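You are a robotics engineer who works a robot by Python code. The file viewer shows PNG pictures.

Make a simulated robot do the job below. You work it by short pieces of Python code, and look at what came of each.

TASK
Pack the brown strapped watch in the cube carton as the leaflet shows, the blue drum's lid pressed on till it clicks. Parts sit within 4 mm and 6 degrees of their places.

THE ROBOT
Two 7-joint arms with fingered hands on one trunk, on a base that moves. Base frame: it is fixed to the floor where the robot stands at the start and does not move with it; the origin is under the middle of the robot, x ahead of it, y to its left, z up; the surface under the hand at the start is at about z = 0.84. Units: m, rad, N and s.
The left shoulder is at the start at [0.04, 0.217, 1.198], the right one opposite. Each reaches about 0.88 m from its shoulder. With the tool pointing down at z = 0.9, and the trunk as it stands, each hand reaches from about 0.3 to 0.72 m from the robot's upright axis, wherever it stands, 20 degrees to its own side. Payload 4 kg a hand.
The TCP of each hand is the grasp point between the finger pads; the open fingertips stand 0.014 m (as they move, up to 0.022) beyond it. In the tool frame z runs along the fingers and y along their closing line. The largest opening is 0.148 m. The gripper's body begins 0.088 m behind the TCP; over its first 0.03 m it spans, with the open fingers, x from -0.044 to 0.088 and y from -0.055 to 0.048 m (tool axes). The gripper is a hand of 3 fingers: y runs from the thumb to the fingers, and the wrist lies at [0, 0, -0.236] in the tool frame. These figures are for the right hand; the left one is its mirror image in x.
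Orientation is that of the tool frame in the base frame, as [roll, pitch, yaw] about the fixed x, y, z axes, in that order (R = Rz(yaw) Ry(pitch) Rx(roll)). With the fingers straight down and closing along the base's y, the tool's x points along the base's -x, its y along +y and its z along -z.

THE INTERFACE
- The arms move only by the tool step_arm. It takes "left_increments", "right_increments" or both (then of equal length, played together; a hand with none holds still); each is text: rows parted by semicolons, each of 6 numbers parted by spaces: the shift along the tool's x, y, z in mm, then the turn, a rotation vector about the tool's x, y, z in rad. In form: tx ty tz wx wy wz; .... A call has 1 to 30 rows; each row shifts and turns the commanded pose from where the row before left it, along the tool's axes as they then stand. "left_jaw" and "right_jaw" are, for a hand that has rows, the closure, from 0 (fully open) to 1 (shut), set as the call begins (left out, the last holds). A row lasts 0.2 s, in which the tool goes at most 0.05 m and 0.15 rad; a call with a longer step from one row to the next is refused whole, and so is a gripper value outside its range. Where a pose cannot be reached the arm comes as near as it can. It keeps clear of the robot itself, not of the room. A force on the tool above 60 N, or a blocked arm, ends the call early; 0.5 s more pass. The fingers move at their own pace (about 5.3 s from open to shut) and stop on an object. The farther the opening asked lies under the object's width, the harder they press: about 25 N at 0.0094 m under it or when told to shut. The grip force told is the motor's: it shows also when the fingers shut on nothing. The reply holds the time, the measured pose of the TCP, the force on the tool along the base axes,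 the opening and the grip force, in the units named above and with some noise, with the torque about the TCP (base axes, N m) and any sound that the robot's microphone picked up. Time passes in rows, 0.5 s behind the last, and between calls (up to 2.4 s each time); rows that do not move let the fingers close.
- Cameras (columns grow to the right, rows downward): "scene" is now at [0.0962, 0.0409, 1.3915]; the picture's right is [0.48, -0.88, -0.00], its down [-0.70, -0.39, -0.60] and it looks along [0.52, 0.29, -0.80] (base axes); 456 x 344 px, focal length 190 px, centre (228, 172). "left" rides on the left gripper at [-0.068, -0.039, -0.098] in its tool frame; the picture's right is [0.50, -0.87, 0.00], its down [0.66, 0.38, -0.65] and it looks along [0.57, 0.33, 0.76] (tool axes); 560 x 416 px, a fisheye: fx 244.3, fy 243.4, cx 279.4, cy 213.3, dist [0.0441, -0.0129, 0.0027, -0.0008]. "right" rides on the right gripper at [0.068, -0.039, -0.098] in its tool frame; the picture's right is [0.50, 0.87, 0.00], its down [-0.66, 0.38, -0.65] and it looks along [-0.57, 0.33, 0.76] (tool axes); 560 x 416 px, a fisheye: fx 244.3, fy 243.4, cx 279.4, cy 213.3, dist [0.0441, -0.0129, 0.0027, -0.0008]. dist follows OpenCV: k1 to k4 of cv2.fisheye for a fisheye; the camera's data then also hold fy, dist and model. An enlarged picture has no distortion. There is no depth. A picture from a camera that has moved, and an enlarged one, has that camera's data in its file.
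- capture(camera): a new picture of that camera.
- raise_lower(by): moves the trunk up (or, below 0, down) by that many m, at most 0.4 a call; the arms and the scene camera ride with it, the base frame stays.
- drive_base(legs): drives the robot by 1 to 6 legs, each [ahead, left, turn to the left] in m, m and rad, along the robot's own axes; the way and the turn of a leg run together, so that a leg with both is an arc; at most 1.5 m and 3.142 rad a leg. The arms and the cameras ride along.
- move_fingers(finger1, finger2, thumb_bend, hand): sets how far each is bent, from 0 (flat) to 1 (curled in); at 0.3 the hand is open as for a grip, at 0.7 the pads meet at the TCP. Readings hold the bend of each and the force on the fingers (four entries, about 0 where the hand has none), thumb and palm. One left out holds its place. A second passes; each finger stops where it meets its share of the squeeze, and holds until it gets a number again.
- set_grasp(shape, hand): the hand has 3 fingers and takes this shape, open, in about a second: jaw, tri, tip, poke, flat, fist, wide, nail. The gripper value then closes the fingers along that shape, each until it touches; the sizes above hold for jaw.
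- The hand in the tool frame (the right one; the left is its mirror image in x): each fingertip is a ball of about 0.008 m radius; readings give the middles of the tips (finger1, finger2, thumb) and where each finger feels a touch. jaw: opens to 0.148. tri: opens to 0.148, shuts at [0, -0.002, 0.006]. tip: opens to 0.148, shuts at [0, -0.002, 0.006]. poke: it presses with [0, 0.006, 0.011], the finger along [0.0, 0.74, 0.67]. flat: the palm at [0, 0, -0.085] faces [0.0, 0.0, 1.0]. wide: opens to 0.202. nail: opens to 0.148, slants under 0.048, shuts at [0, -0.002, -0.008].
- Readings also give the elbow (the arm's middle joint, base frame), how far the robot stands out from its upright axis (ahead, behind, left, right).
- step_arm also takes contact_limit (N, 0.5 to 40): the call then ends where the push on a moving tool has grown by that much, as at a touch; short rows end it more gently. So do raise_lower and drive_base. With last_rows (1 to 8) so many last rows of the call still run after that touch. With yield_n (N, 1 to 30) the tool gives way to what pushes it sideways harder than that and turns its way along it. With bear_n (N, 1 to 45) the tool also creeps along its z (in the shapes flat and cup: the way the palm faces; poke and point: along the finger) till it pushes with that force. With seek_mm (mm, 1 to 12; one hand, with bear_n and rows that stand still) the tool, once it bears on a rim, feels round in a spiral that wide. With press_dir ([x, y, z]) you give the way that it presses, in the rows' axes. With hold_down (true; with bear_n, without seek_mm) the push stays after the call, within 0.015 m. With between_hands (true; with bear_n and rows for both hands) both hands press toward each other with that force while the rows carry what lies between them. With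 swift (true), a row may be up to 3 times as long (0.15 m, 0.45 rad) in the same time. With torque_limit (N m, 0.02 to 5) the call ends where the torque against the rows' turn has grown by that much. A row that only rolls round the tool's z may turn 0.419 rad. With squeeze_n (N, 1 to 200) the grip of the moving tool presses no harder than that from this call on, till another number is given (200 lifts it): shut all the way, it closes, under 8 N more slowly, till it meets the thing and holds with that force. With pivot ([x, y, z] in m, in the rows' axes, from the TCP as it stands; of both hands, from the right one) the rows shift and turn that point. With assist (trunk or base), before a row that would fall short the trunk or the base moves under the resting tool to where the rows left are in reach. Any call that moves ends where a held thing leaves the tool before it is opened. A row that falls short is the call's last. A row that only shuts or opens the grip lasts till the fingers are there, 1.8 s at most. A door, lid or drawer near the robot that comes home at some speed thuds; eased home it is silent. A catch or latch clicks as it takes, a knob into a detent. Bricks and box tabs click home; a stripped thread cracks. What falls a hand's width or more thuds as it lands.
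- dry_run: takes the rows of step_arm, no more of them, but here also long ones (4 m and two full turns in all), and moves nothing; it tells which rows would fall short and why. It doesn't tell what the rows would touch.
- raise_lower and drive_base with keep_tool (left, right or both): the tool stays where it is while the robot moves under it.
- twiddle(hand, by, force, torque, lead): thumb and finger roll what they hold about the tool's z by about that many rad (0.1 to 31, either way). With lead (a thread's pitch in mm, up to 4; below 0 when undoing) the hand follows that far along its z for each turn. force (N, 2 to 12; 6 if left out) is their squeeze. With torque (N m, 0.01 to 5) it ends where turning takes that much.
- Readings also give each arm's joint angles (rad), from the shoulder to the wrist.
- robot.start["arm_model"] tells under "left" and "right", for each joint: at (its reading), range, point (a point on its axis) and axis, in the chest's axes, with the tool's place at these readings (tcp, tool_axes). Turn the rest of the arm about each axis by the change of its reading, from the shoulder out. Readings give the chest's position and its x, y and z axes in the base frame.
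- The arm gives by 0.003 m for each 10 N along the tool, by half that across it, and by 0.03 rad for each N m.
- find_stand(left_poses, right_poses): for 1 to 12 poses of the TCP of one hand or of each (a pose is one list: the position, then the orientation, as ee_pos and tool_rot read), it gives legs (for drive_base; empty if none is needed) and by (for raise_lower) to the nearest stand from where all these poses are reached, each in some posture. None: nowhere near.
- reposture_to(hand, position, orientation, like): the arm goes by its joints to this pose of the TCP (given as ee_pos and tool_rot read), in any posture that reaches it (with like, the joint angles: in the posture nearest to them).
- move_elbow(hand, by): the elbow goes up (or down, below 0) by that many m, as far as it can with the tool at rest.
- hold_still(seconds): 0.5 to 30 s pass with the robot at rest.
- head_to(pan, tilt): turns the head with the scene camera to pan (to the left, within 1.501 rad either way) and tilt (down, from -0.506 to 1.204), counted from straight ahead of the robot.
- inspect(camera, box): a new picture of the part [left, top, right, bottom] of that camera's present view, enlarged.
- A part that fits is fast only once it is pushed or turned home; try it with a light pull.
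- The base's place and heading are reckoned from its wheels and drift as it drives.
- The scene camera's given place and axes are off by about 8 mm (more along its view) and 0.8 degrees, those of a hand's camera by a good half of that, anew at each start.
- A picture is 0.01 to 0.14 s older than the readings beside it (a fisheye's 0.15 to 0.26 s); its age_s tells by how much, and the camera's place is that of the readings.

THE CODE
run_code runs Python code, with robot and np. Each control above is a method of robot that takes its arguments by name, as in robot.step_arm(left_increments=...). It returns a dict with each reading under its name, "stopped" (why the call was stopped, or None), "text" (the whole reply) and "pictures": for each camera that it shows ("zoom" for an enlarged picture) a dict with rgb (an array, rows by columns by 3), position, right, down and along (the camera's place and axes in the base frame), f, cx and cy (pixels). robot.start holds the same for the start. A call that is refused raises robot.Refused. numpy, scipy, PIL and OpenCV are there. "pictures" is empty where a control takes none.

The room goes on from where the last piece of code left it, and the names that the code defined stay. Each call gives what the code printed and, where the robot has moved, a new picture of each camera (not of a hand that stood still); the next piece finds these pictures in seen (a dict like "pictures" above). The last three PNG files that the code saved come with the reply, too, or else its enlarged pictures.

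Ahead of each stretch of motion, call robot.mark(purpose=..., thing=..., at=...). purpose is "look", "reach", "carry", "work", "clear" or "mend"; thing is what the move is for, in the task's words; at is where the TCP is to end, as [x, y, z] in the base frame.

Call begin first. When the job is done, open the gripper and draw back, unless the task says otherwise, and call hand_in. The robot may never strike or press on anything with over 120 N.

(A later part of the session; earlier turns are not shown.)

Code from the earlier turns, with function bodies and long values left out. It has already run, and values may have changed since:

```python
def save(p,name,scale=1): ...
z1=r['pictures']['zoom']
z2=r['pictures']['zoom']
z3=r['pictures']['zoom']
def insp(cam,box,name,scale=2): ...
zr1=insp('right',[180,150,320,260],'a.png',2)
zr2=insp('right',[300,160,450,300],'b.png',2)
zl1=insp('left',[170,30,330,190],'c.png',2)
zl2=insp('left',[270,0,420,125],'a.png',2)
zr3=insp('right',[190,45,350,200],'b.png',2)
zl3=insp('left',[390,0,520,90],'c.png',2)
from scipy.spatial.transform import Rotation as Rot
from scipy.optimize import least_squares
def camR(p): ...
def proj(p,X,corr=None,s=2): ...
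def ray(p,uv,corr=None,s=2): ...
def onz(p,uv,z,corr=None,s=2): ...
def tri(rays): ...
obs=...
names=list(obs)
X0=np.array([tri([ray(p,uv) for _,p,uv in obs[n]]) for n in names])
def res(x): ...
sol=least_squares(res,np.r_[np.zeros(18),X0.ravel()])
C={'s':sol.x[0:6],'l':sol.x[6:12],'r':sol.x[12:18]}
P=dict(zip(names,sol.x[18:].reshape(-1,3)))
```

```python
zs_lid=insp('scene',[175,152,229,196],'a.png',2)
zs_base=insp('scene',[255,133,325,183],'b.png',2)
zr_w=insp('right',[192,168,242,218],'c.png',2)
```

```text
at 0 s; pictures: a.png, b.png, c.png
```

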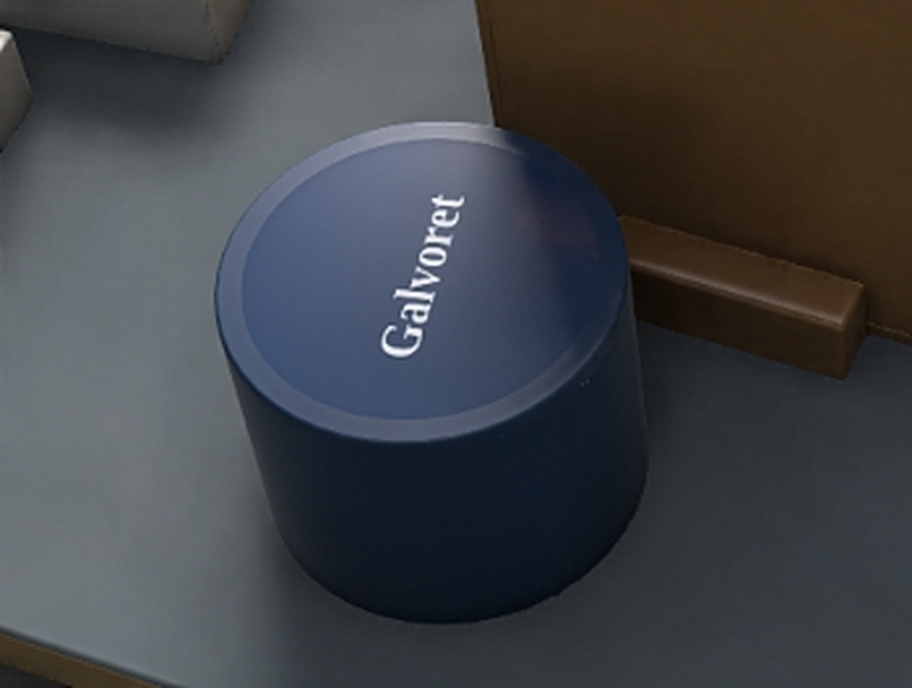

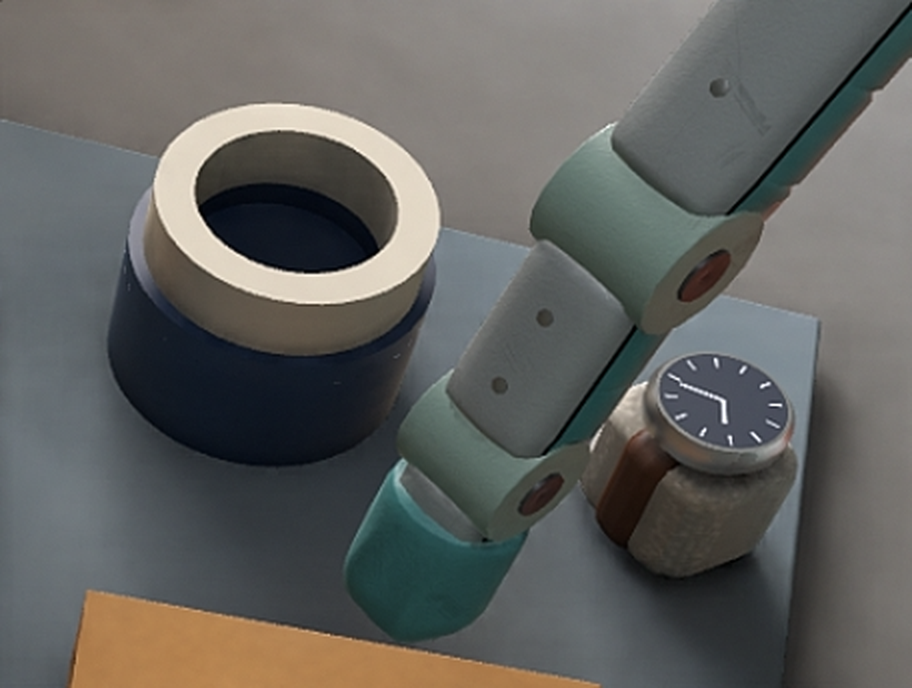

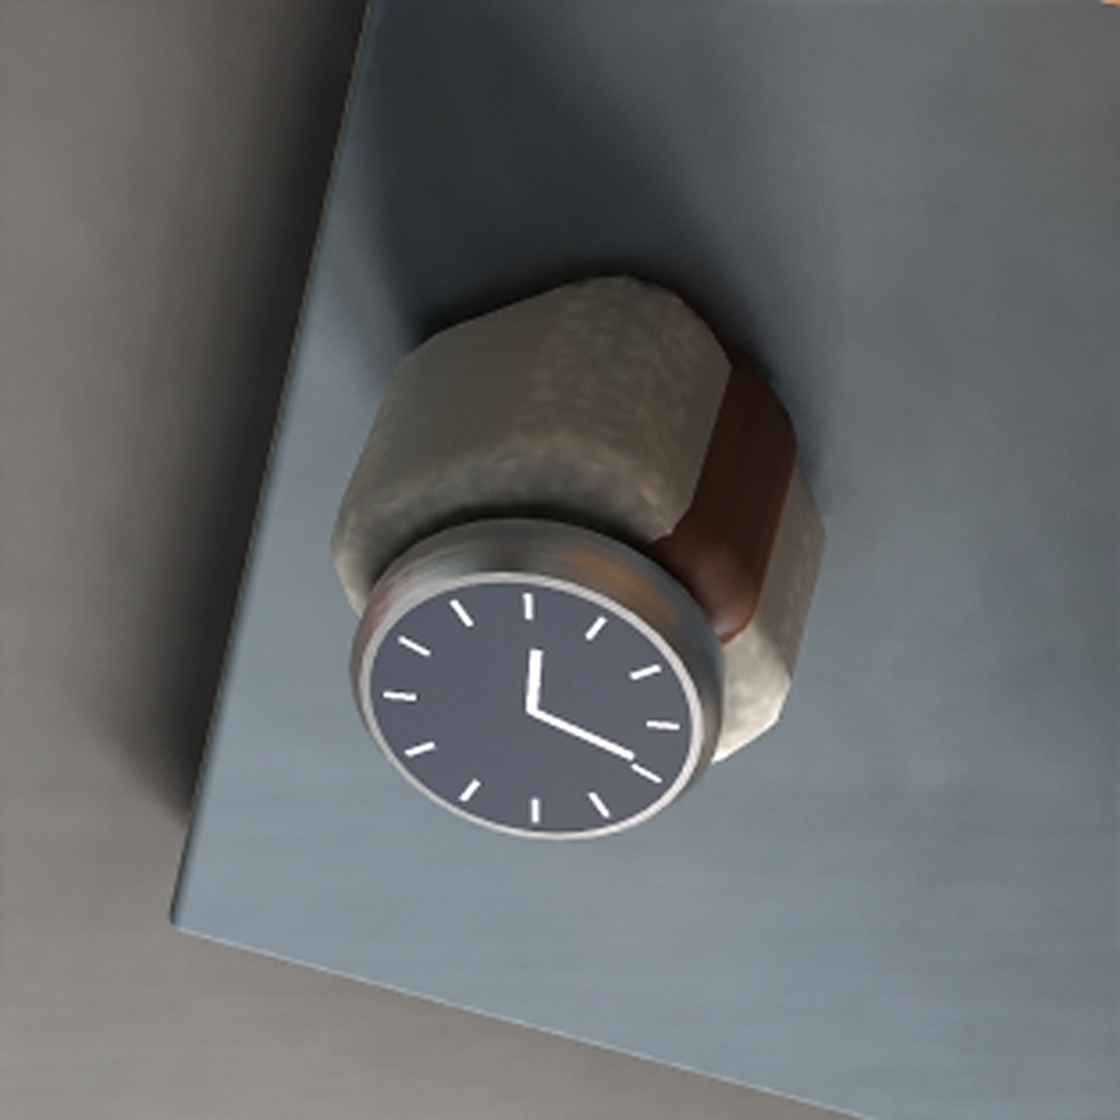

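```python
zs_f=insp('scene',[125,125,201,183],'a.png',2)
zs_h=insp('scene',[270,40,440,190],'b.png',2)
zs_h2=insp('scene',[100,0,210,80],'c.png',2)
```

```text
at 0 s; pictures: a.png, b.png, c.png
```

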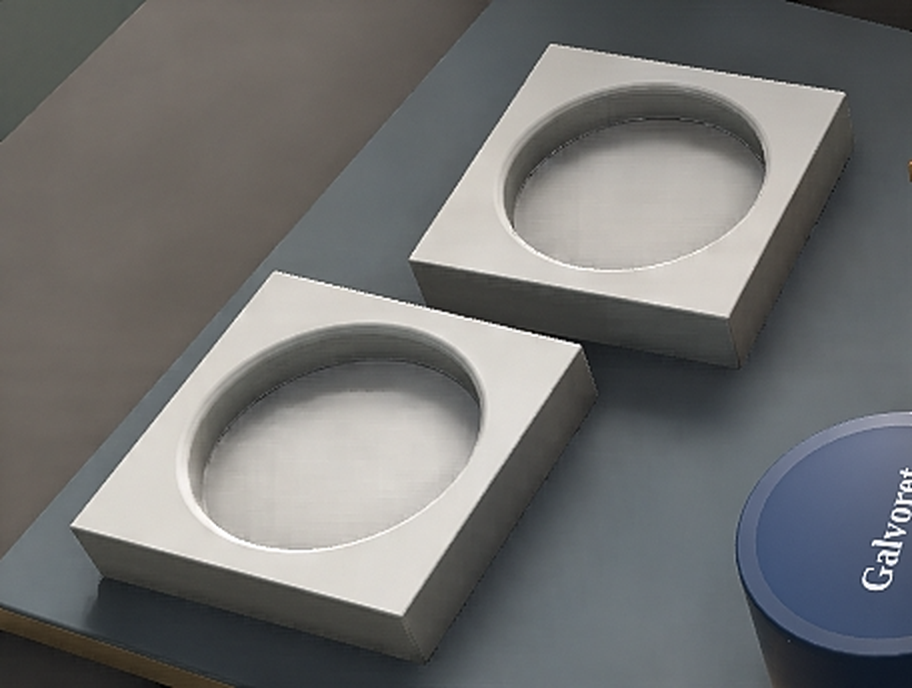

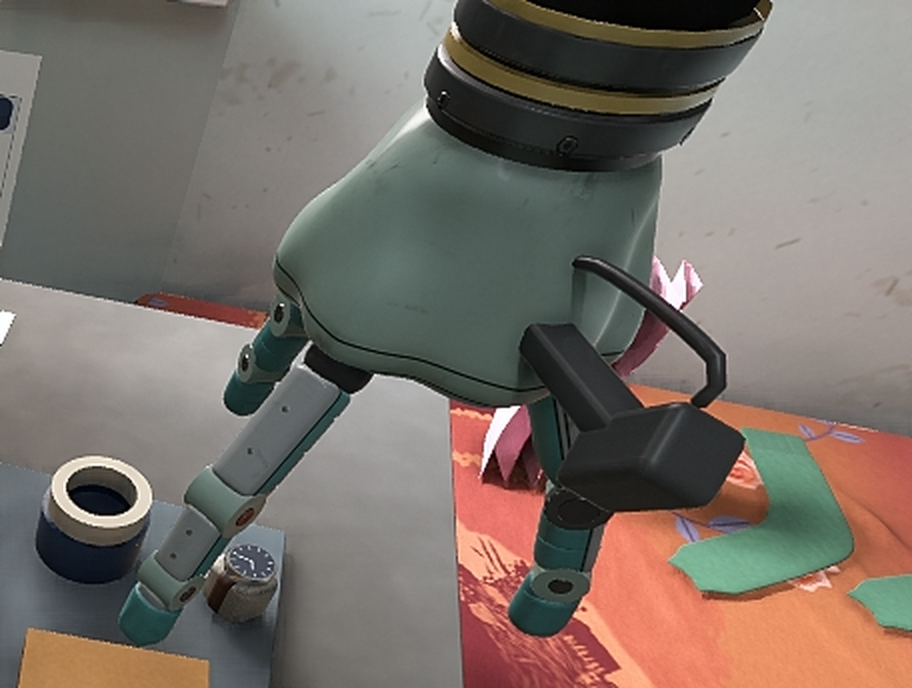

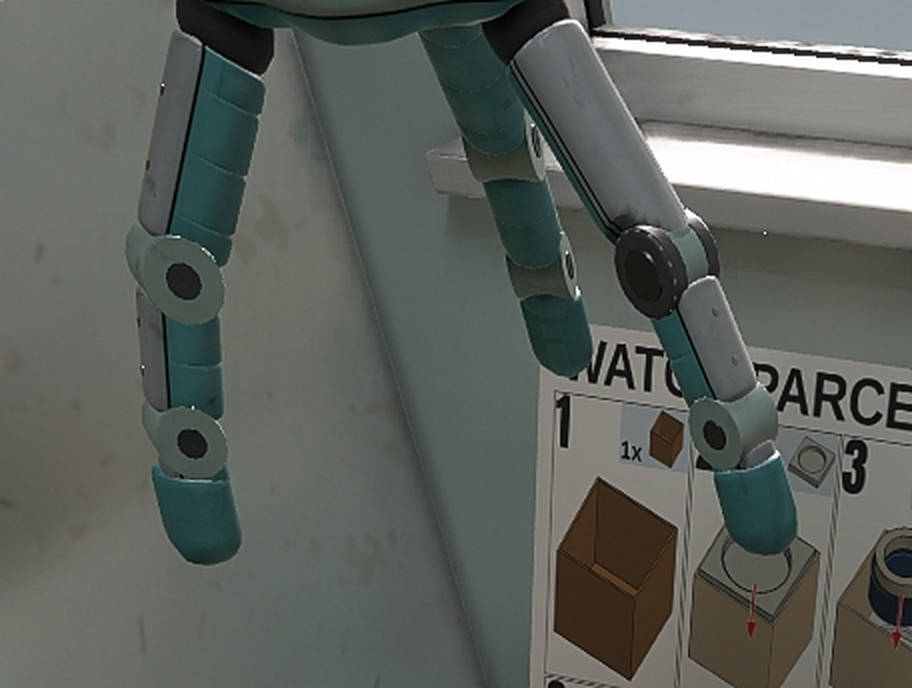

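```python
def fitcirc(sets,x0,fix={}):
    # sets: list of (pic,corr,[uv]) ; params x,y,z,r
    free=[i for i in range(4) if i not in fix]
    def full(v):
        x=np.array(x0,float); x[free]=v
        for i,a in fix.items(): x[i]=a
        return x
    def f(v):
        x=full(v); o=[]
        for p,c,uvs in sets:
            for uv in uvs: o.append(np.linalg.norm(onz(p,uv,x[2],c)[:2]-x[:2])-x[3])
        return np.array(o)
    s=least_squares(f,np.array(x0,float)[free]); return full(s.x),np.sqrt(np.mean(s.fun**2))
lidtop=fitcirc([(zs_lid,C['s'],[(215,295),(430,121),(629,260),(400,442),(275,180),(560,388),(270,400),(570,157)]),(zl2,C['l'],[(352,945),(520,760),(631,880),(460,1064),(410,810),(590,995)])],[.39,.3,.92,.04]);print('lid top',lidtop)
x=lidtop[0]
print('lid bottom',fitcirc([(zs_lid,C['s'],[(445,624),(300,562),(620,535),(540,602),(360,605)])],x,{0:x[0],1:x[1],3:x[3]}))
bt=fitcirc([(zs_base,C['s'],[(153,190),(280,102),(440,215),(315,304),(190,130),(400,148)]),(zr1,C['r'],[(596,762),(750,651),(903,765),(750,870)])],[.6,.1,.92,.036]);print('base top',bt)
x=bt[0]
print('base inner',fitcirc([(zs_base,C['s'],[(195,190),(285,130),(399,212),(310,273)]),(zr1,C['r'],[(640,765),(750,686),(859,765),(750,841)])],x))
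print('collar bottom',fitcirc([(zs_base,C['s'],[(300,355),(200,328),(380,335)]),(zr1,C['r'],[(750,596),(660,618),(850,624)])],x,{0:x[0],1:x[1],3:x[3]}))
print('base bottom',fitcirc([(zs_base,C['s'],[(275,466),(160,425),(110,360),(370,435)]),(zr1,C['r'],[(752,480),(650,512),(860,515)])],x,{0:x[0],1:x[1]}))
print('inner collar bottom',fitcirc([(zs_base,C['s'],[(270,183),(350,207)]),(zr1,C['r'],[(750,785)])],x,{0:x[0],1:x[1],3:.026}))
print('inner floor',fitcirc([(zs_base,C['s'],[(270,202),(345,225)]),(zr1,C['r'],[(750,764)])],x,{0:x[0],1:x[1],3:.036}))
print('watch dial',tri([ray(zs_base,(723,400),C['s']),ray(zr_w,(531,711),C['r'])]))
wt=fitcirc([(zs_base,C['s'],[(656,392),(712,352),(791,410),(735,449)]),(zr_w,C['r'],[(358,680),(510,571),(704,730),(560,840)])],[.65,0,.91,.018]);print('watch top',wt)
for nm,uvs,uvl,flo in (('A',[(493,195),(650,80),(771,150),(610,270)],[(332,465),(460,326),(632,510),(515,666)],[(660,117),(560,145),(740,132)]),('B',[(177,470),(360,320),(489,400),(300,550)],[(566,870),(685,757),(815,880),(695,992)],[(370,360),(260,388),(450,378)])):
    f=fitcirc([(zs_f,C['s'],uvs),(zl1,C['l'],uvl)],[.45,.47,.88,.04],{2:.8805});print(nm,f); x=f[0]
    print(' floor',fitcirc([(zs_f,C['s'],flo)],x,{0:x[0],1:x[1],3:x[3]-.002}))
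print('inner carton',onz(zl2,(101,208),.991,C['l']),onz(zl2,(901,361),.991,C['l']),onz(zl2,(390,781),.991,C['l']))
print('outer carton',onz(zl2,(78,208),.991,C['l']),onz(zl2,(921,363),.991,C['l']),onz(zl2,(386,803),.991,C['l']))
for nm,t,b in (('A',(728,318),(738,368)),('B',(403,615),(423,663))):
    T=onz(zs_f,t,.8805,C['s']); c,d=ray(zs_f,b,C['s']); k=np.dot(T[:2]-c[:2],d[:2])/np.dot(d[:2],d[:2]); print(nm,T,c+k*d)
```

```text
lid top (array([0.3824, 0.2923, 0.9228, 0.0409]), np.float64(0.00027428978377849105))
lid bottom (array([0.3824, 0.2923, 0.8569, 0.0409]), np.float64(0.00033311879650758204))
base top (array([0.596 , 0.1127, 0.9172, 0.0373]), np.float64(0.0004779629939492464))
base inner (array([0.596 , 0.1126, 0.9175, 0.0266]), np.float64(0.00019531513022255336))
collar bottom (array([0.596 , 0.1127, 0.8972, 0.0373]), np.float64(0.00021926867803144523))
base bottom (array([0.596 , 0.1127, 0.8564, 0.0414]), np.float64(0.00047392693316935554))
inner collar bottom (array([0.596 , 0.1127, 0.8982, 0.026 ]), np.float64(0.0004610369191459499))
inner floor (array([0.596 , 0.1127, 0.9487, 0.036 ]), np.float64(0.0034708098495310844))
watch dial [ 0.5954 -0.0054  0.9016]
watch top (array([ 0.5942, -0.0054,  0.9028,  0.0168]), np.float64(0.0003718266309680714))
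A (array([0.4906, 0.4726, 0.8805, 0.0449]), np.float64(0.0005162545577409337))
 floor (array([0.4906, 0.4726, 0.8672, 0.0429]), np.float64(0.0009764372909810325))
B (array([0.3592, 0.4823, 0.8805, 0.045 ]), np.float64(0.0006955832048131848))
 floor (array([0.3592, 0.4823, 0.8672, 0.043 ]), np.float64(0.0021377645459144316))
inner carton [0.5565 0.33   0.991 ] [0.4618 0.2052 0.991 ] [0.4464 0.3148 0.991 ]
outer carton [0.5586 0.3337 0.991 ] [0.4596 0.2019 0.991 ] [0.4428 0.3171 0.991 ]
A [0.4524 0.4066 0.8805] [0.4517 0.4072 0.8578]
B [0.3171 0.4193 0.8805] [0.3161 0.4198 0.8578]
at 0 s; pictures: none, as the robot has not moved
```

```python
def Rdown(yaw_deg): return Rot.from_euler('z',yaw_deg,degrees=True).as_matrix()@np.diag([-1.,1,-1])
def rpy(R): return list(Rot.from_matrix(R).as_euler('xyz'))
def pose(p,R): return [float(a) for a in list(p)+rpy(R)]
r=robot.find_stand(right_poses=[pose([.509,.268,1.05],Rdown(8)),pose([.509,.268,.93],Rdown(8)),pose([.595,-.005,.9],Rdown(8))],left_poses=[pose([.509,.268,.91],Rdown(8)),pose([.49,.472,.89],Rdown(8)),pose([.36,.48,.89],Rdown(8))])
print(r['text'])
a=insp('left',[260,60,560,360],'a.png',2)
b=insp('scene',[60,150,300,331],'b.png',2)
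c=insp('right',[230,0,540,160],'c.png',2)
```

```text
legs: [[0.0, 0.3, 0.0]]
by: -0.1
at 0 s; pictures: scene, a.png, b.png, c.png
```

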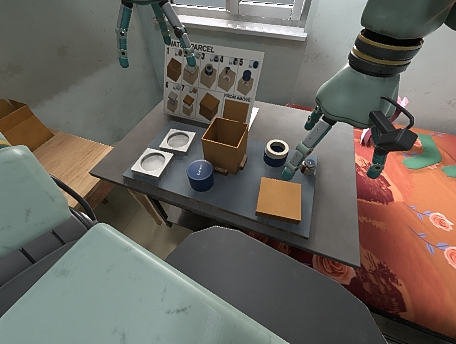

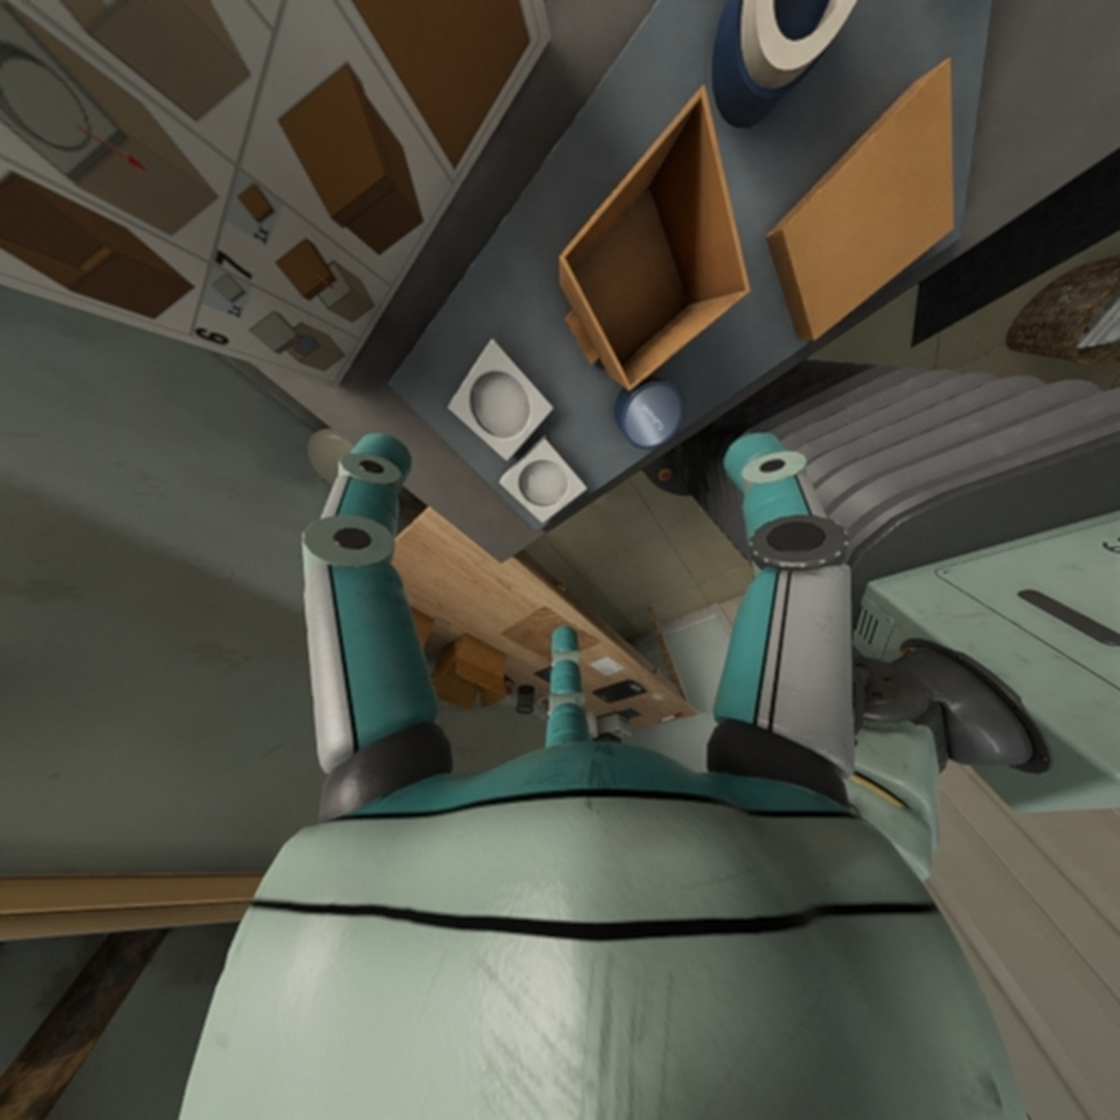

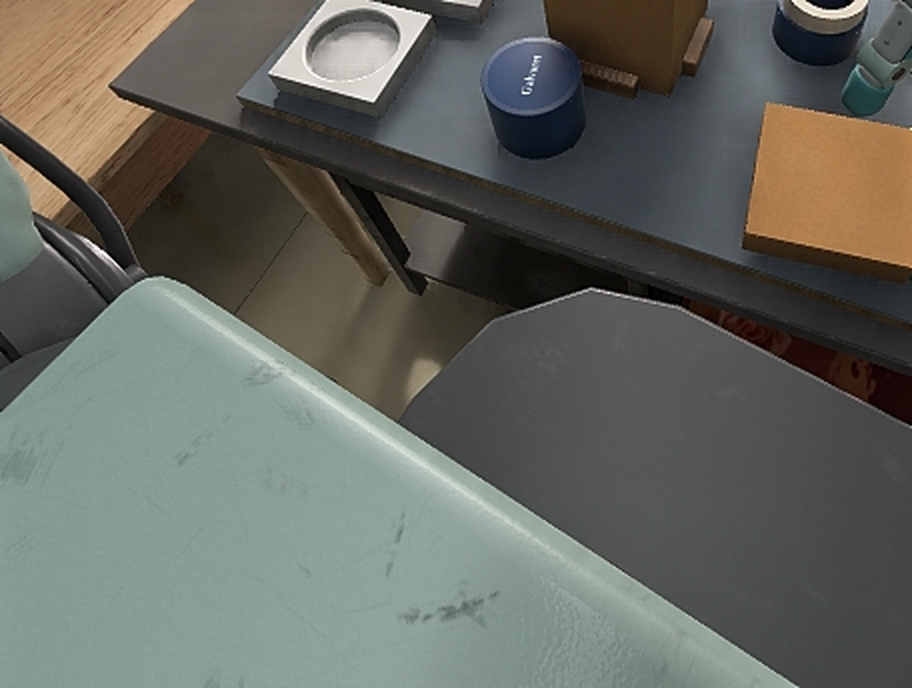

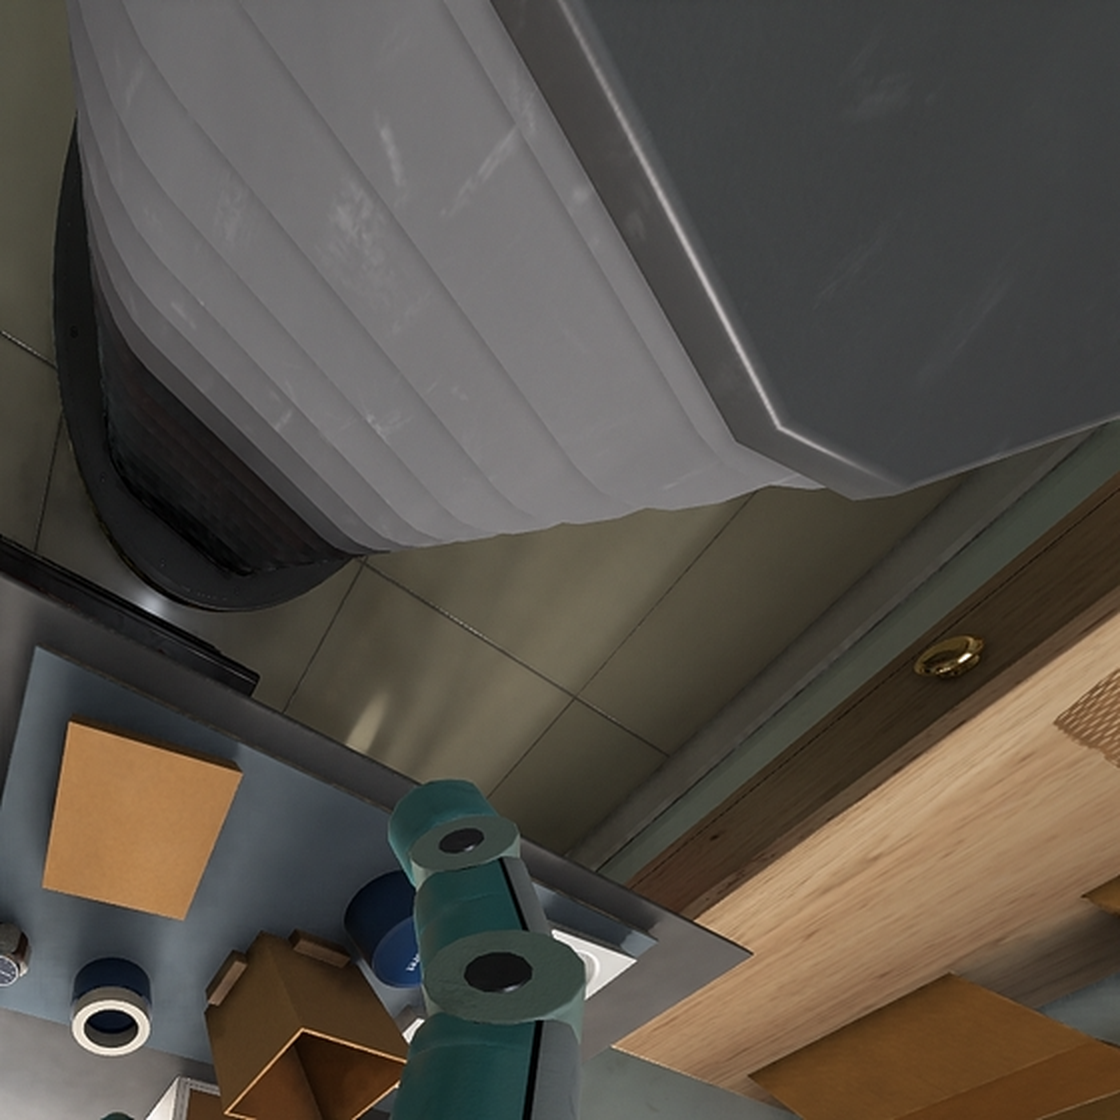

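```python
print('trunk corners',tri([ray(b,(680,308),C['s']),ray(c,(778,428),C['r'])]),tri([ray(b,(593,289),C['s']),ray(c,(903,486),C['r'])]))
print('table corner',tri([ray(b,(108,86),C['s']),ray(c,(752,953),C['r'])]), onz(b,(900,352),.84,C['s']), onz(c,(0,572),.84,C['r']))
print('leg foot',onz(b,(420,293),0,C['s']),onz(b,(378,286),0,C['s']),'bar',onz(c,(258,672),.1,C['r']),onz(c,(0,535),.1,C['r']),'base',onz(c,(170,598),.2,C['r']),onz(c,(300,590),.2,C['r']))
print('leaflet',tri([ray(z1,(82,565),C['s']),ray(a,(340,385),C['l'])]),onz(zr2,(45,686),.842,C['r']))
AM=robot.start['arm_model']
def fk(side,q):
    m=AM[side]; R=np.eye(3); t=np.zeros(3); pts=[]
    for i in range(7):
        ax=np.array(m['axis'][i]); ax/=np.linalg.norm(ax); p=np.array(m['point'][i])
        pts.append(R@p+t)
        Ri=Rot.from_rotvec(ax*(q[i]-m['at'][i])).as_matrix(); ti=p-Ri@p
        t=R@ti+t; R=R@Ri
    return R@np.array(m['tcp'])+t, R@np.array(m['tool_axes']).T, np.array(pts)
def ik(side,p,R,q0,chest,w=0.01):
    cp,cR=chest; pl=cR.T@(np.array(p)-cp); Rl=cR.T@R; rg=np.array(AM[side]['range'])
    def f(q):
        a,B,_=fk(side,q); return np.r_[(a-pl),0.3*Rot.from_matrix(Rl.T@B).as_rotvec(),w*0.1*(q-q0)]
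    s=least_squares(f,np.clip(q0,rg[:,0]+.031,rg[:,1]-.031),bounds=(rg[:,0]+.03,rg[:,1]-.03),max_nfev=60)
    return s.x,np.linalg.norm(s.fun[:6])
S=dict(robot.start)
def chest(): return np.array(S['chest position']),np.array(S['chest axes']).T
for sd in ('left','right'):
    a_,B_,_=fk(sd,S[sd+'_joint angles']); print(chest()[0]+chest()[1]@a_)
```

```text
trunk corners [0.2135 0.0789 1.0743] [0.2023 0.1169 1.0747]
table corner [0.228  0.6952 0.8333] [ 0.3417 -0.0501  0.84  ] [ 0.3423 -0.1098  0.84  ]
leg foot [0.3654 0.6845 0.    ] [0.3369 0.7678 0.    ] bar [0.2749 0.2578 0.1   ] [ 0.3479 -0.2637  0.1   ] base [0.2731 0.0334 0.2   ] [0.1546 0.2179 0.2   ]
leaflet [0.6311 0.6731 0.8453] [0.6941 0.2673 0.842 ]
[0.4401 0.3976 1.2194]
[0.3776 0.0001 1.145 ]
at 0 s; pictures: none, as the robot has not moved
```

```python
def Rtool(S,side): return Rot.from_euler('xyz',S[side+'_tool_rot']).as_matrix()
def totool(S,side,X): return (np.array(X)-np.array(S[side+'_ee_pos']))@Rtool(S,side)
f1=insp('left',[380,90,520,330],'a.png',2)
f2=insp('left',[40,90,200,330],'b.png',2)
```

```text
at 0 s; pictures: a.png, b.png
```

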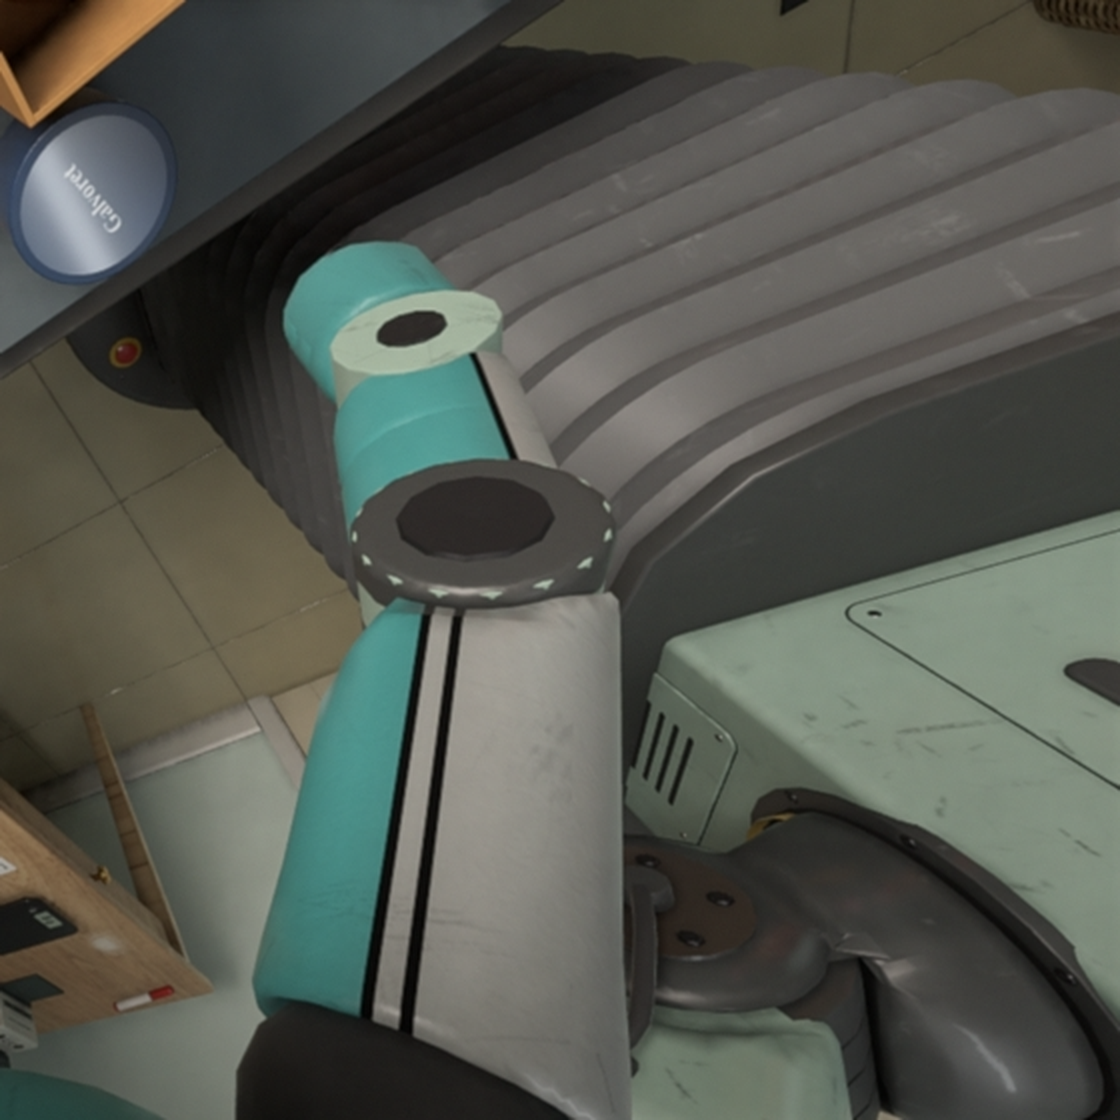

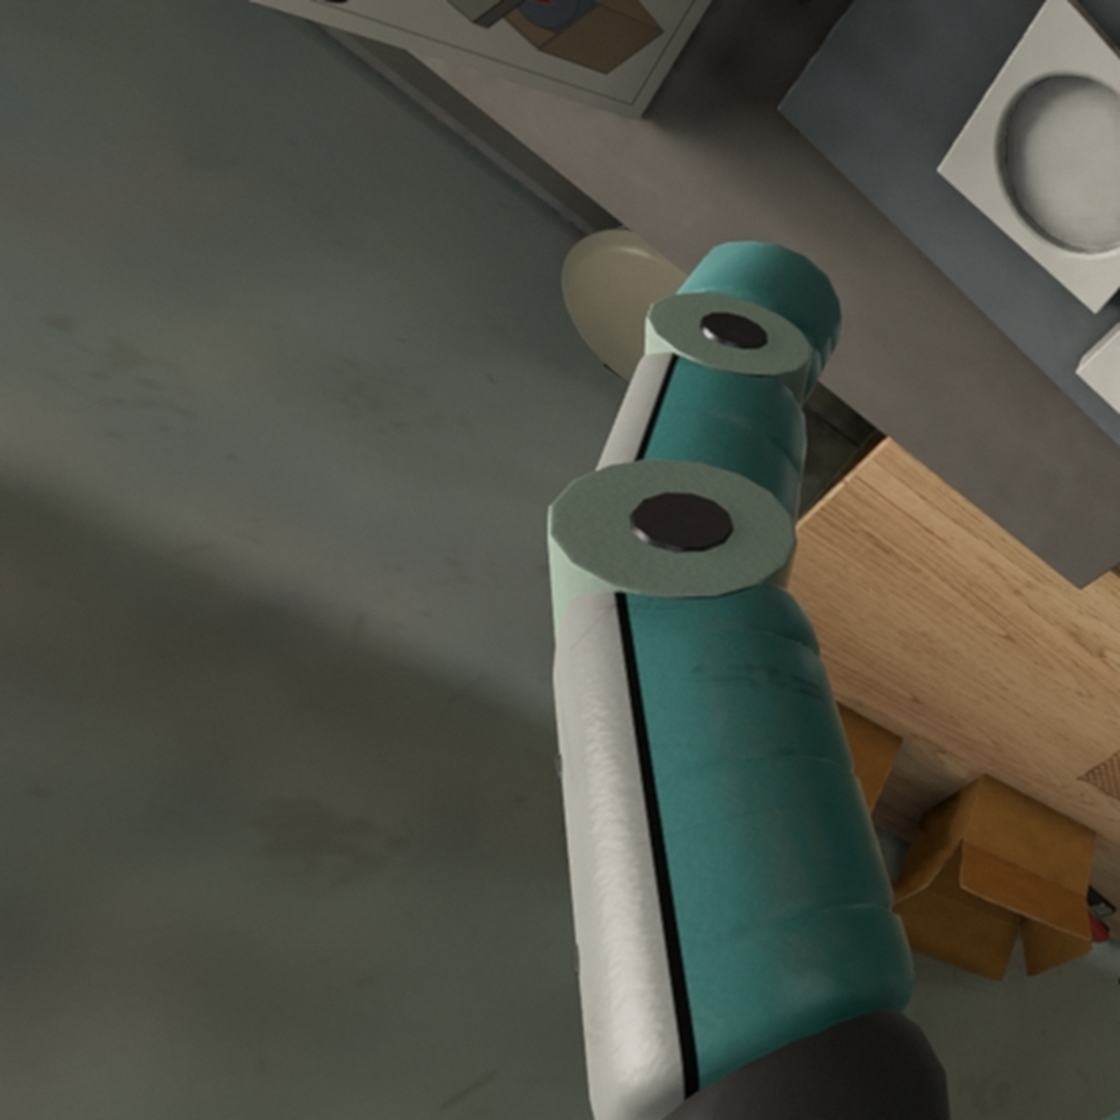

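```python
def toolray(S,side,p,uv,corr=None):
    c_,d_=ray(p,uv,corr); return totool(S,side,c_), d_@Rtool(S,side)
for us,ul in (((642,270),(476,516)),((714,431),(412,328))):
    c1,d1=toolray(S,'left',zs_h2,us,C['s']); c2,d2=toolray(S,'left',f1,ul)
    m=np.array([-1,1,1]); print(tri([(c1*m,d1*m),(c2,d2)]))
    for w in (.009,.011,.013): print('  ',w,c2+d2*(-w-c2[0])/d2[0], c1+d1*(w-c1[0])/d1[0])
c1,d1=toolray(S,'left',zs_h2,(525,22),C['s']); print('base',c1+d1*(-c1[0])/d1[0])
c1,d1=toolray(S,'left',zs_h2,(763,520),C['s']); print('tip',c1+d1*(-c1[0])/d1[0])
for uv in ((352,540),(616,520)):
    c2,d2=toolray(S,'left',f1,uv); print(c2+d2*(-.011-c2[0])/d2[0])
for uv in ((331,350),(502,315)):
    c2,d2=toolray(S,'left',f1,uv); print(c2+d2*(-.009-c2[0])/d2[0])
```

```text
[-0.0102 -0.0713 -0.0477]
   0.009 [-0.009  -0.0719 -0.0463] [ 0.009  -0.0705 -0.0477]
   0.011 [-0.011  -0.0708 -0.048 ] [ 0.011  -0.0723 -0.0484]
   0.013 [-0.013  -0.0698 -0.0497] [ 0.013  -0.074  -0.0492]
[-0.0085 -0.0833 -0.0161]
   0.009 [-0.009  -0.083  -0.0166] [ 0.009  -0.0839 -0.0165]
   0.011 [-0.011  -0.0816 -0.0193] [ 0.011  -0.0856 -0.0175]
   0.013 [-0.013  -0.0802 -0.022 ] [ 0.013  -0.0873 -0.0184]
base [ 0.     -0.0424 -0.0871]
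tip [ 0.     -0.0877  0.0064]
[-0.011  -0.0623 -0.0458]
[-0.011  -0.0773 -0.053 ]
[-0.009  -0.0756 -0.0141]
[-0.009  -0.0892 -0.021 ]
at 0 s; pictures: none, as the robot has not moved
```

```python
Rz=lambda d: Rot.from_euler('z',d,degrees=True).as_matrix()
Rx=lambda d: Rot.from_euler('x',d,degrees=True).as_matrix()
Ry=lambda d: Rot.from_euler('y',d,degrees=True).as_matrix()
def margin(side,q):
    rg=np.array(AM[side]['range']); return np.minimum(q-rg[:,0],rg[:,1]-q)
for dz in (0,-0.08):
    ch=(np.array([-0.03,0.2,1.198+dz]),Rz(8.2))
    print('dz',dz)
    for sd,p,yaws in (('left',[.49,.472,.89],(-30,0,30,60)),('left',[.509,.268,.907],(-37,-7,23,53)),('left',[.509,.268,1.08],(-37,-7,23)),('left',[.382,.292,.93],(-7,23)),('right',[.596,.113,.92],(-37,-7,23,53)),('right',[.509,.268,.93],(-37,-7,23,53,83)),('right',[.509,.268,1.08],(-7,23,53)),('right',[.595,-.005,.9],(-90,-45,0,45,90,135,180))):
        for y in yaws:
            q,e=ik(sd,p,Rdown(y),np.array(S[sd+'_joint angles']),ch); print(sd,p,y,q.round(2),round(e,4),margin(sd,q).min().round(2))
```

```text
dz 0
left [0.49, 0.472, 0.89] -30 [-1.12  2.54  0.69  1.75 -1.52  0.95 -1.61] 0.0719 0.03
left [0.49, 0.472, 0.89] 0 [-1.12  2.54  0.69  1.75 -1.52  0.95 -1.08] 0.0719 0.03
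left [0.49, 0.472, 0.89] 30 [-1.12  2.54  0.69  1.75 -1.52  0.95 -0.56] 0.0719 0.03
left [0.49, 0.472, 0.89] 60 [-1.12  2.54  0.69  1.75 -1.52  0.95 -0.04] 0.0719 0.03
left [0.509, 0.268, 0.907] -37 [-1.12  2.54  0.93  1.98 -1.64  0.93 -1.38] 0.1835 0.03
left [0.509, 0.268, 0.907] -7 [-1.12  2.54  0.93  1.98 -1.64  0.93 -0.85] 0.1835 0.03
left [0.509, 0.268, 0.907] 23 [-1.12  2.54  0.93  1.98 -1.64  0.93 -0.33] 0.1835 0.03
left [0.509, 0.268, 0.907] 53 [-1.12  2.54  0.93  1.98 -1.64  0.93  0.2 ] 0.1835 0.03
left [0.509, 0.268, 1.08] -37 [-1.12  2.54  1.3   1.85 -1.64  1.4  -1.57] 0.1464 0.03
left [0.509, 0.268, 1.08] -7 [-1.12  2.54  1.3   1.85 -1.64  1.4  -1.05] 0.1464 0.03
left [0.509, 0.268, 1.08] 23 [-1.12  2.54  1.3   1.85 -1.64  1.4  -0.52] 0.1464 0.03
left [0.382, 0.292, 0.93] -7 [-1.12  2.54  0.98  2.19 -1.75  1.07 -0.67] 0.1102 0.03
left [0.382, 0.292, 0.93] 23 [-1.12  2.54  0.98  2.19 -1.75  1.07 -0.15] 0.1102 0.03
right [0.596, 0.113, 0.92] -37 [ 1.47  0.41 -1.53  1.14 -2.25  1.87  2.49] 0.0 0.51
right [0.596, 0.113, 0.92] -7 [ 1.5   0.41 -1.59  1.14 -2.18  1.82  2.  ] 0.0 0.69
right [0.596, 0.113, 0.92] 23 [ 1.53  0.41 -1.65  1.14 -2.12  1.78  1.49] 0.0 0.74
right [0.596, 0.113, 0.92] 53 [ 1.55  0.41 -1.69  1.14 -2.07  1.74  0.98] 0.0 0.79
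right [0.509, 0.268, 0.93] -37 [ 1.46  0.16 -1.5   1.3  -2.32  1.95  2.86] 0.0 0.14
right [0.509, 0.268, 0.93] -7 [ 1.5   0.17 -1.57  1.3  -2.23  1.88  2.38] 0.0 0.57
right [0.509, 0.268, 0.93] 23 [ 1.53  0.17 -1.63  1.3  -2.16  1.82  1.88] 0.0 0.57
right [0.509, 0.268, 0.93] 53 [ 1.56  0.16 -1.68  1.3  -2.1   1.77  1.38] 0.0 0.56
right [0.509, 0.268, 0.93] 83 [ 1.58  0.16 -1.72  1.3  -2.05  1.73  0.87] 0.0 0.56
right [0.509, 0.268, 1.08] -7 [ 1.78  0.15 -1.54  1.23 -2.11  2.09  2.23] 0.0 0.55
right [0.509, 0.268, 1.08] 23 [ 1.8   0.15 -1.59  1.23 -2.04  2.05  1.72] 0.0 0.55
right [0.509, 0.268, 1.08] 53 [ 1.82  0.14 -1.63  1.23 -1.99  2.01  1.21] 0.0 0.55
right [0.595, -0.005, 0.9] -90 [ 1.16  0.58 -0.96  1.23 -2.83  2.24  2.97] 0.0 0.03
right [0.595, -0.005, 0.9] -45 [ 1.42  0.65 -1.51  1.23 -2.25  1.82  2.5 ] 0.0 0.51
right [0.595, -0.005, 0.9] 0 [ 1.47  0.66 -1.61  1.23 -2.15  1.75  1.75] 0.0 0.71
right [0.595, -0.005, 0.9] 45 [ 1.51  0.65 -1.69  1.23 -2.08  1.7   0.99] 0.0 0.79
right [0.595, -0.005, 0.9] 90 [ 1.55  0.65 -1.76  1.23 -2.02  1.65  0.22] 0.0 0.81
right [0.595, -0.005, 0.9] 135 [ 1.57  0.64 -1.81  1.23 -1.97  1.62 -0.55] 0.0 0.76
right [0.595, -0.005, 0.9] 180 [ 1.59  0.64 -1.85  1.23 -1.93  1.59 -1.33] 0.0 0.71
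dz -0.08
left [0.49, 0.472, 0.89] -30 [-1.12  2.54  0.89  1.66 -1.57  1.27 -1.74] 0.0405 0.03
left [0.49, 0.472, 0.89] 0 [-1.12  2.54  0.89  1.66 -1.57  1.27 -1.21] 0.0405 0.03
left [0.49, 0.472, 0.89] 30 [-1.12  2.54  0.89  1.66 -1.57  1.27 -0.69] 0.0405 0.03
left [0.49, 0.472, 0.89] 60 [-1.12  2.54  0.89  1.66 -1.57  1.27 -0.17] 0.0405 0.03
left [0.509, 0.268, 0.907] -37 [-1.12  2.54  1.1   1.93 -1.63  1.14 -1.46] 0.1594 0.03
left [0.509, 0.268, 0.907] -7 [-1.12  2.54  1.1   1.93 -1.63  1.14 -0.94] 0.1593 0.03
left [0.509, 0.268, 0.907] 23 [-1.12  2.54  1.1   1.93 -1.63  1.14 -0.42] 0.1593 0.03
left [0.509, 0.268, 0.907] 53 [-1.12  2.54  1.1   1.93 -1.63  1.14  0.11] 0.1594 0.03
left [0.509, 0.268, 1.08] -37 [-1.12  2.54  1.48  1.78 -1.69  1.62 -1.67] 0.1484 0.03
left [0.509, 0.268, 1.08] -7 [-1.12  2.54  1.48  1.78 -1.69  1.62 -1.14] 0.1483 0.03
left [0.509, 0.268, 1.08] 23 [-1.12  2.54  1.48  1.78 -1.69  1.62 -0.62] 0.1483 0.03
left [0.382, 0.292, 0.93] -7 [-1.12  2.54  1.2   2.13 -1.7   1.33 -0.78] 0.0876 0.03
left [0.382, 0.292, 0.93] 23 [-1.12  2.54  1.2   2.13 -1.7   1.33 -0.26] 0.0876 0.03
right [0.596, 0.113, 0.92] -37 [ 1.62  0.42 -1.55  1.15 -2.21  2.    2.43] 0.0 0.57
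right [0.596, 0.113, 0.92] -7 [ 1.65  0.42 -1.61  1.15 -2.14  1.95  1.93] 0.0 0.72
right [0.596, 0.113, 0.92] 23 [ 1.67  0.41 -1.66  1.15 -2.08  1.91  1.42] 0.0 0.78
right [0.596, 0.113, 0.92] 53 [ 1.69  0.41 -1.7   1.15 -2.04  1.88  0.91] 0.0 0.81
right [0.509, 0.268, 0.93] -37 [ 1.61  0.16 -1.49  1.3  -2.25  2.06  2.8 ] 0.0 0.2
right [0.509, 0.268, 0.93] -7 [ 1.65  0.16 -1.55  1.3  -2.16  1.99  2.31] 0.0 0.57
right [0.509, 0.268, 0.93] 23 [ 1.67  0.16 -1.6   1.3  -2.1   1.94  1.82] 0.0 0.57
right [0.509, 0.268, 0.93] 53 [ 1.7   0.16 -1.64  1.3  -2.04  1.9   1.31] 0.0 0.56
right [0.509, 0.268, 0.93] 83 [ 1.72  0.16 -1.68  1.3  -2.    1.86  0.8 ] 0.0 0.56
right [0.509, 0.268, 1.08] -7 [ 1.93  0.1  -1.57  1.08 -2.05  2.22  2.07] 0.0 0.5
right [0.509, 0.268, 1.08] 23 [ 1.95  0.1  -1.61  1.08 -2.    2.18  1.56] 0.0 0.5
right [0.509, 0.268, 1.08] 53 [ 1.97  0.1  -1.64  1.08 -1.95  2.15  1.04] 0.0 0.5
right [0.595, -0.005, 0.9] -90 [ 1.37  0.62 -1.1   1.25 -2.71  2.33  2.97] 0.0 0.03
right [0.595, -0.005, 0.9] -45 [ 1.58  0.66 -1.54  1.25 -2.22  1.97  2.44] 0.0 0.57
right [0.595, -0.005, 0.9] 0 [ 1.63  0.66 -1.64  1.25 -2.13  1.9   1.69] 0.0 0.74
right [0.595, -0.005, 0.9] 45 [ 1.67  0.66 -1.71  1.25 -2.05  1.85  0.92] 0.0 0.81
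right [0.595, -0.005, 0.9] 90 [ 1.7   0.66 -1.77  1.25 -2.    1.8   0.15] 0.0 0.79
right [0.595, -0.005, 0.9] 135 [ 1.72  0.65 -1.82  1.25 -1.95  1.77 -0.62] 0.0 0.75
right [0.595, -0.005, 0.9] 180 [ 1.74  0.65 -1.86  1.25 -1.91  1.74 -1.4 ] 0.0 0.71
at 0 s; pictures: none, as the robot has not moved
```

```python
print('leaflet top',[tri([ray(z1,uv,C['s']),ray(zz,uv2,C['r'])]) for uv,zz,uv2 in [((703,499),zr2,(47,981)),((531,465),zr2,(269,1026))]])
ch=(np.array([-0.03,0.2,1.198]),Rz(8.2))
rng=np.random.default_rng(0); rg=np.array(AM['left']['range'])
sols=[]
for i in range(40):
    q0=rng.uniform(rg[:,0],rg[:,1]); q,e=ik('left',[.509,.268,.907],Rdown(-7),q0,ch)
    if e<1e-3: sols.append(q)
for q in sorted(sols,key=lambda q:(q[5]>0,q[0])): print(q.round(2),margin('left',q).min().round(2),(ch[0]+ch[1]@fk('left',q)[2][3]).round(2))
def rows_txt(rows): return '; '.join(' '.join(f'{v:.3f}' if i<3 else f'{v:.5f}' for i,v in enumerate(r)) for r in rows)
def incs(p0,R0,poses):
    out=[];p,R=np.array(p0,float),R0
    for p1,R1 in poses:
        out.append(np.r_[R.T@(np.array(p1)-p)*1000,Rot.from_matrix(R.T@R1).as_rotvec()]); p,R=np.array(p1,float),R1
    return out
r=robot.dry_run(left_increments=rows_txt(incs(S['left_ee_pos'],Rtool(S,'left'),[([.49,.472,1.0],Rdown(0)),([.49,.472,.89],Rdown(0)),([.49,.472,1.06],Rdown(0)),([.509,.268,1.06],Rdown(-7)),([.509,.268,.907],Rdown(-7))])))
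print(r['text'])
```

```text
leaflet top [array([0.7462, 0.2926, 0.9436]), array([0.7332, 0.3953, 0.9419])]
[ 1.08 -0.02 -0.85  1.25  1.92 -2.66 -2.95] 0.05 [0.31 0.44 1.05]
[ 1.53  0.12 -1.7   1.25  2.1  -1.72  2.97] 0.03 [0.33 0.48 1.18]
[ 1.53  0.12 -1.7   1.25  2.1  -1.72  2.97] 0.03 [0.33 0.48 1.18]
[ 1.53  0.12 -1.7   1.25  2.1  -1.72  2.97] 0.03 [0.33 0.48 1.18]
[ 1.53  0.12 -1.7   1.25  2.1  -1.72  2.97] 0.03 [0.33 0.48 1.18]
[ 1.58  0.11 -1.8   1.25  2.15 -1.62  2.93] 0.08 [0.34 0.48 1.2 ]
[ 1.69  0.07 -2.    1.25  2.25 -1.44  2.83] 0.18 [0.34 0.47 1.23]
[ 1.82 -0.01 -2.27  1.25  2.44 -1.2   2.66] 0.29 [0.33 0.44 1.27]
[ 1.04 -0.07 -0.75  1.25  2.56  2.83 -2.25] 0.03 [0.3  0.42 1.03]
[ 1.08 -0.02 -0.85  1.25  2.83  2.66 -2.04] 0.03 [0.31 0.43 1.05]
[ 1.3   0.1  -1.28  1.25 -2.65  2.14 -1.48] 0.22 [0.32 0.48 1.11]
[ 1.49  0.12 -1.64  1.25 -2.17  1.78 -1.25] 0.52 [0.33 0.48 1.17]
[ 1.81 -0.   -2.24  1.25 -1.4   1.23 -1.14] 0.32 [0.33 0.44 1.27]
every row is in reach
left fingertips at the last pose, as now bent (base frame): [[0.583, 0.299, 0.903], [0.442, 0.316, 0.903], [0.498, 0.186, 0.903]]
at 0 s; pictures: scene
```

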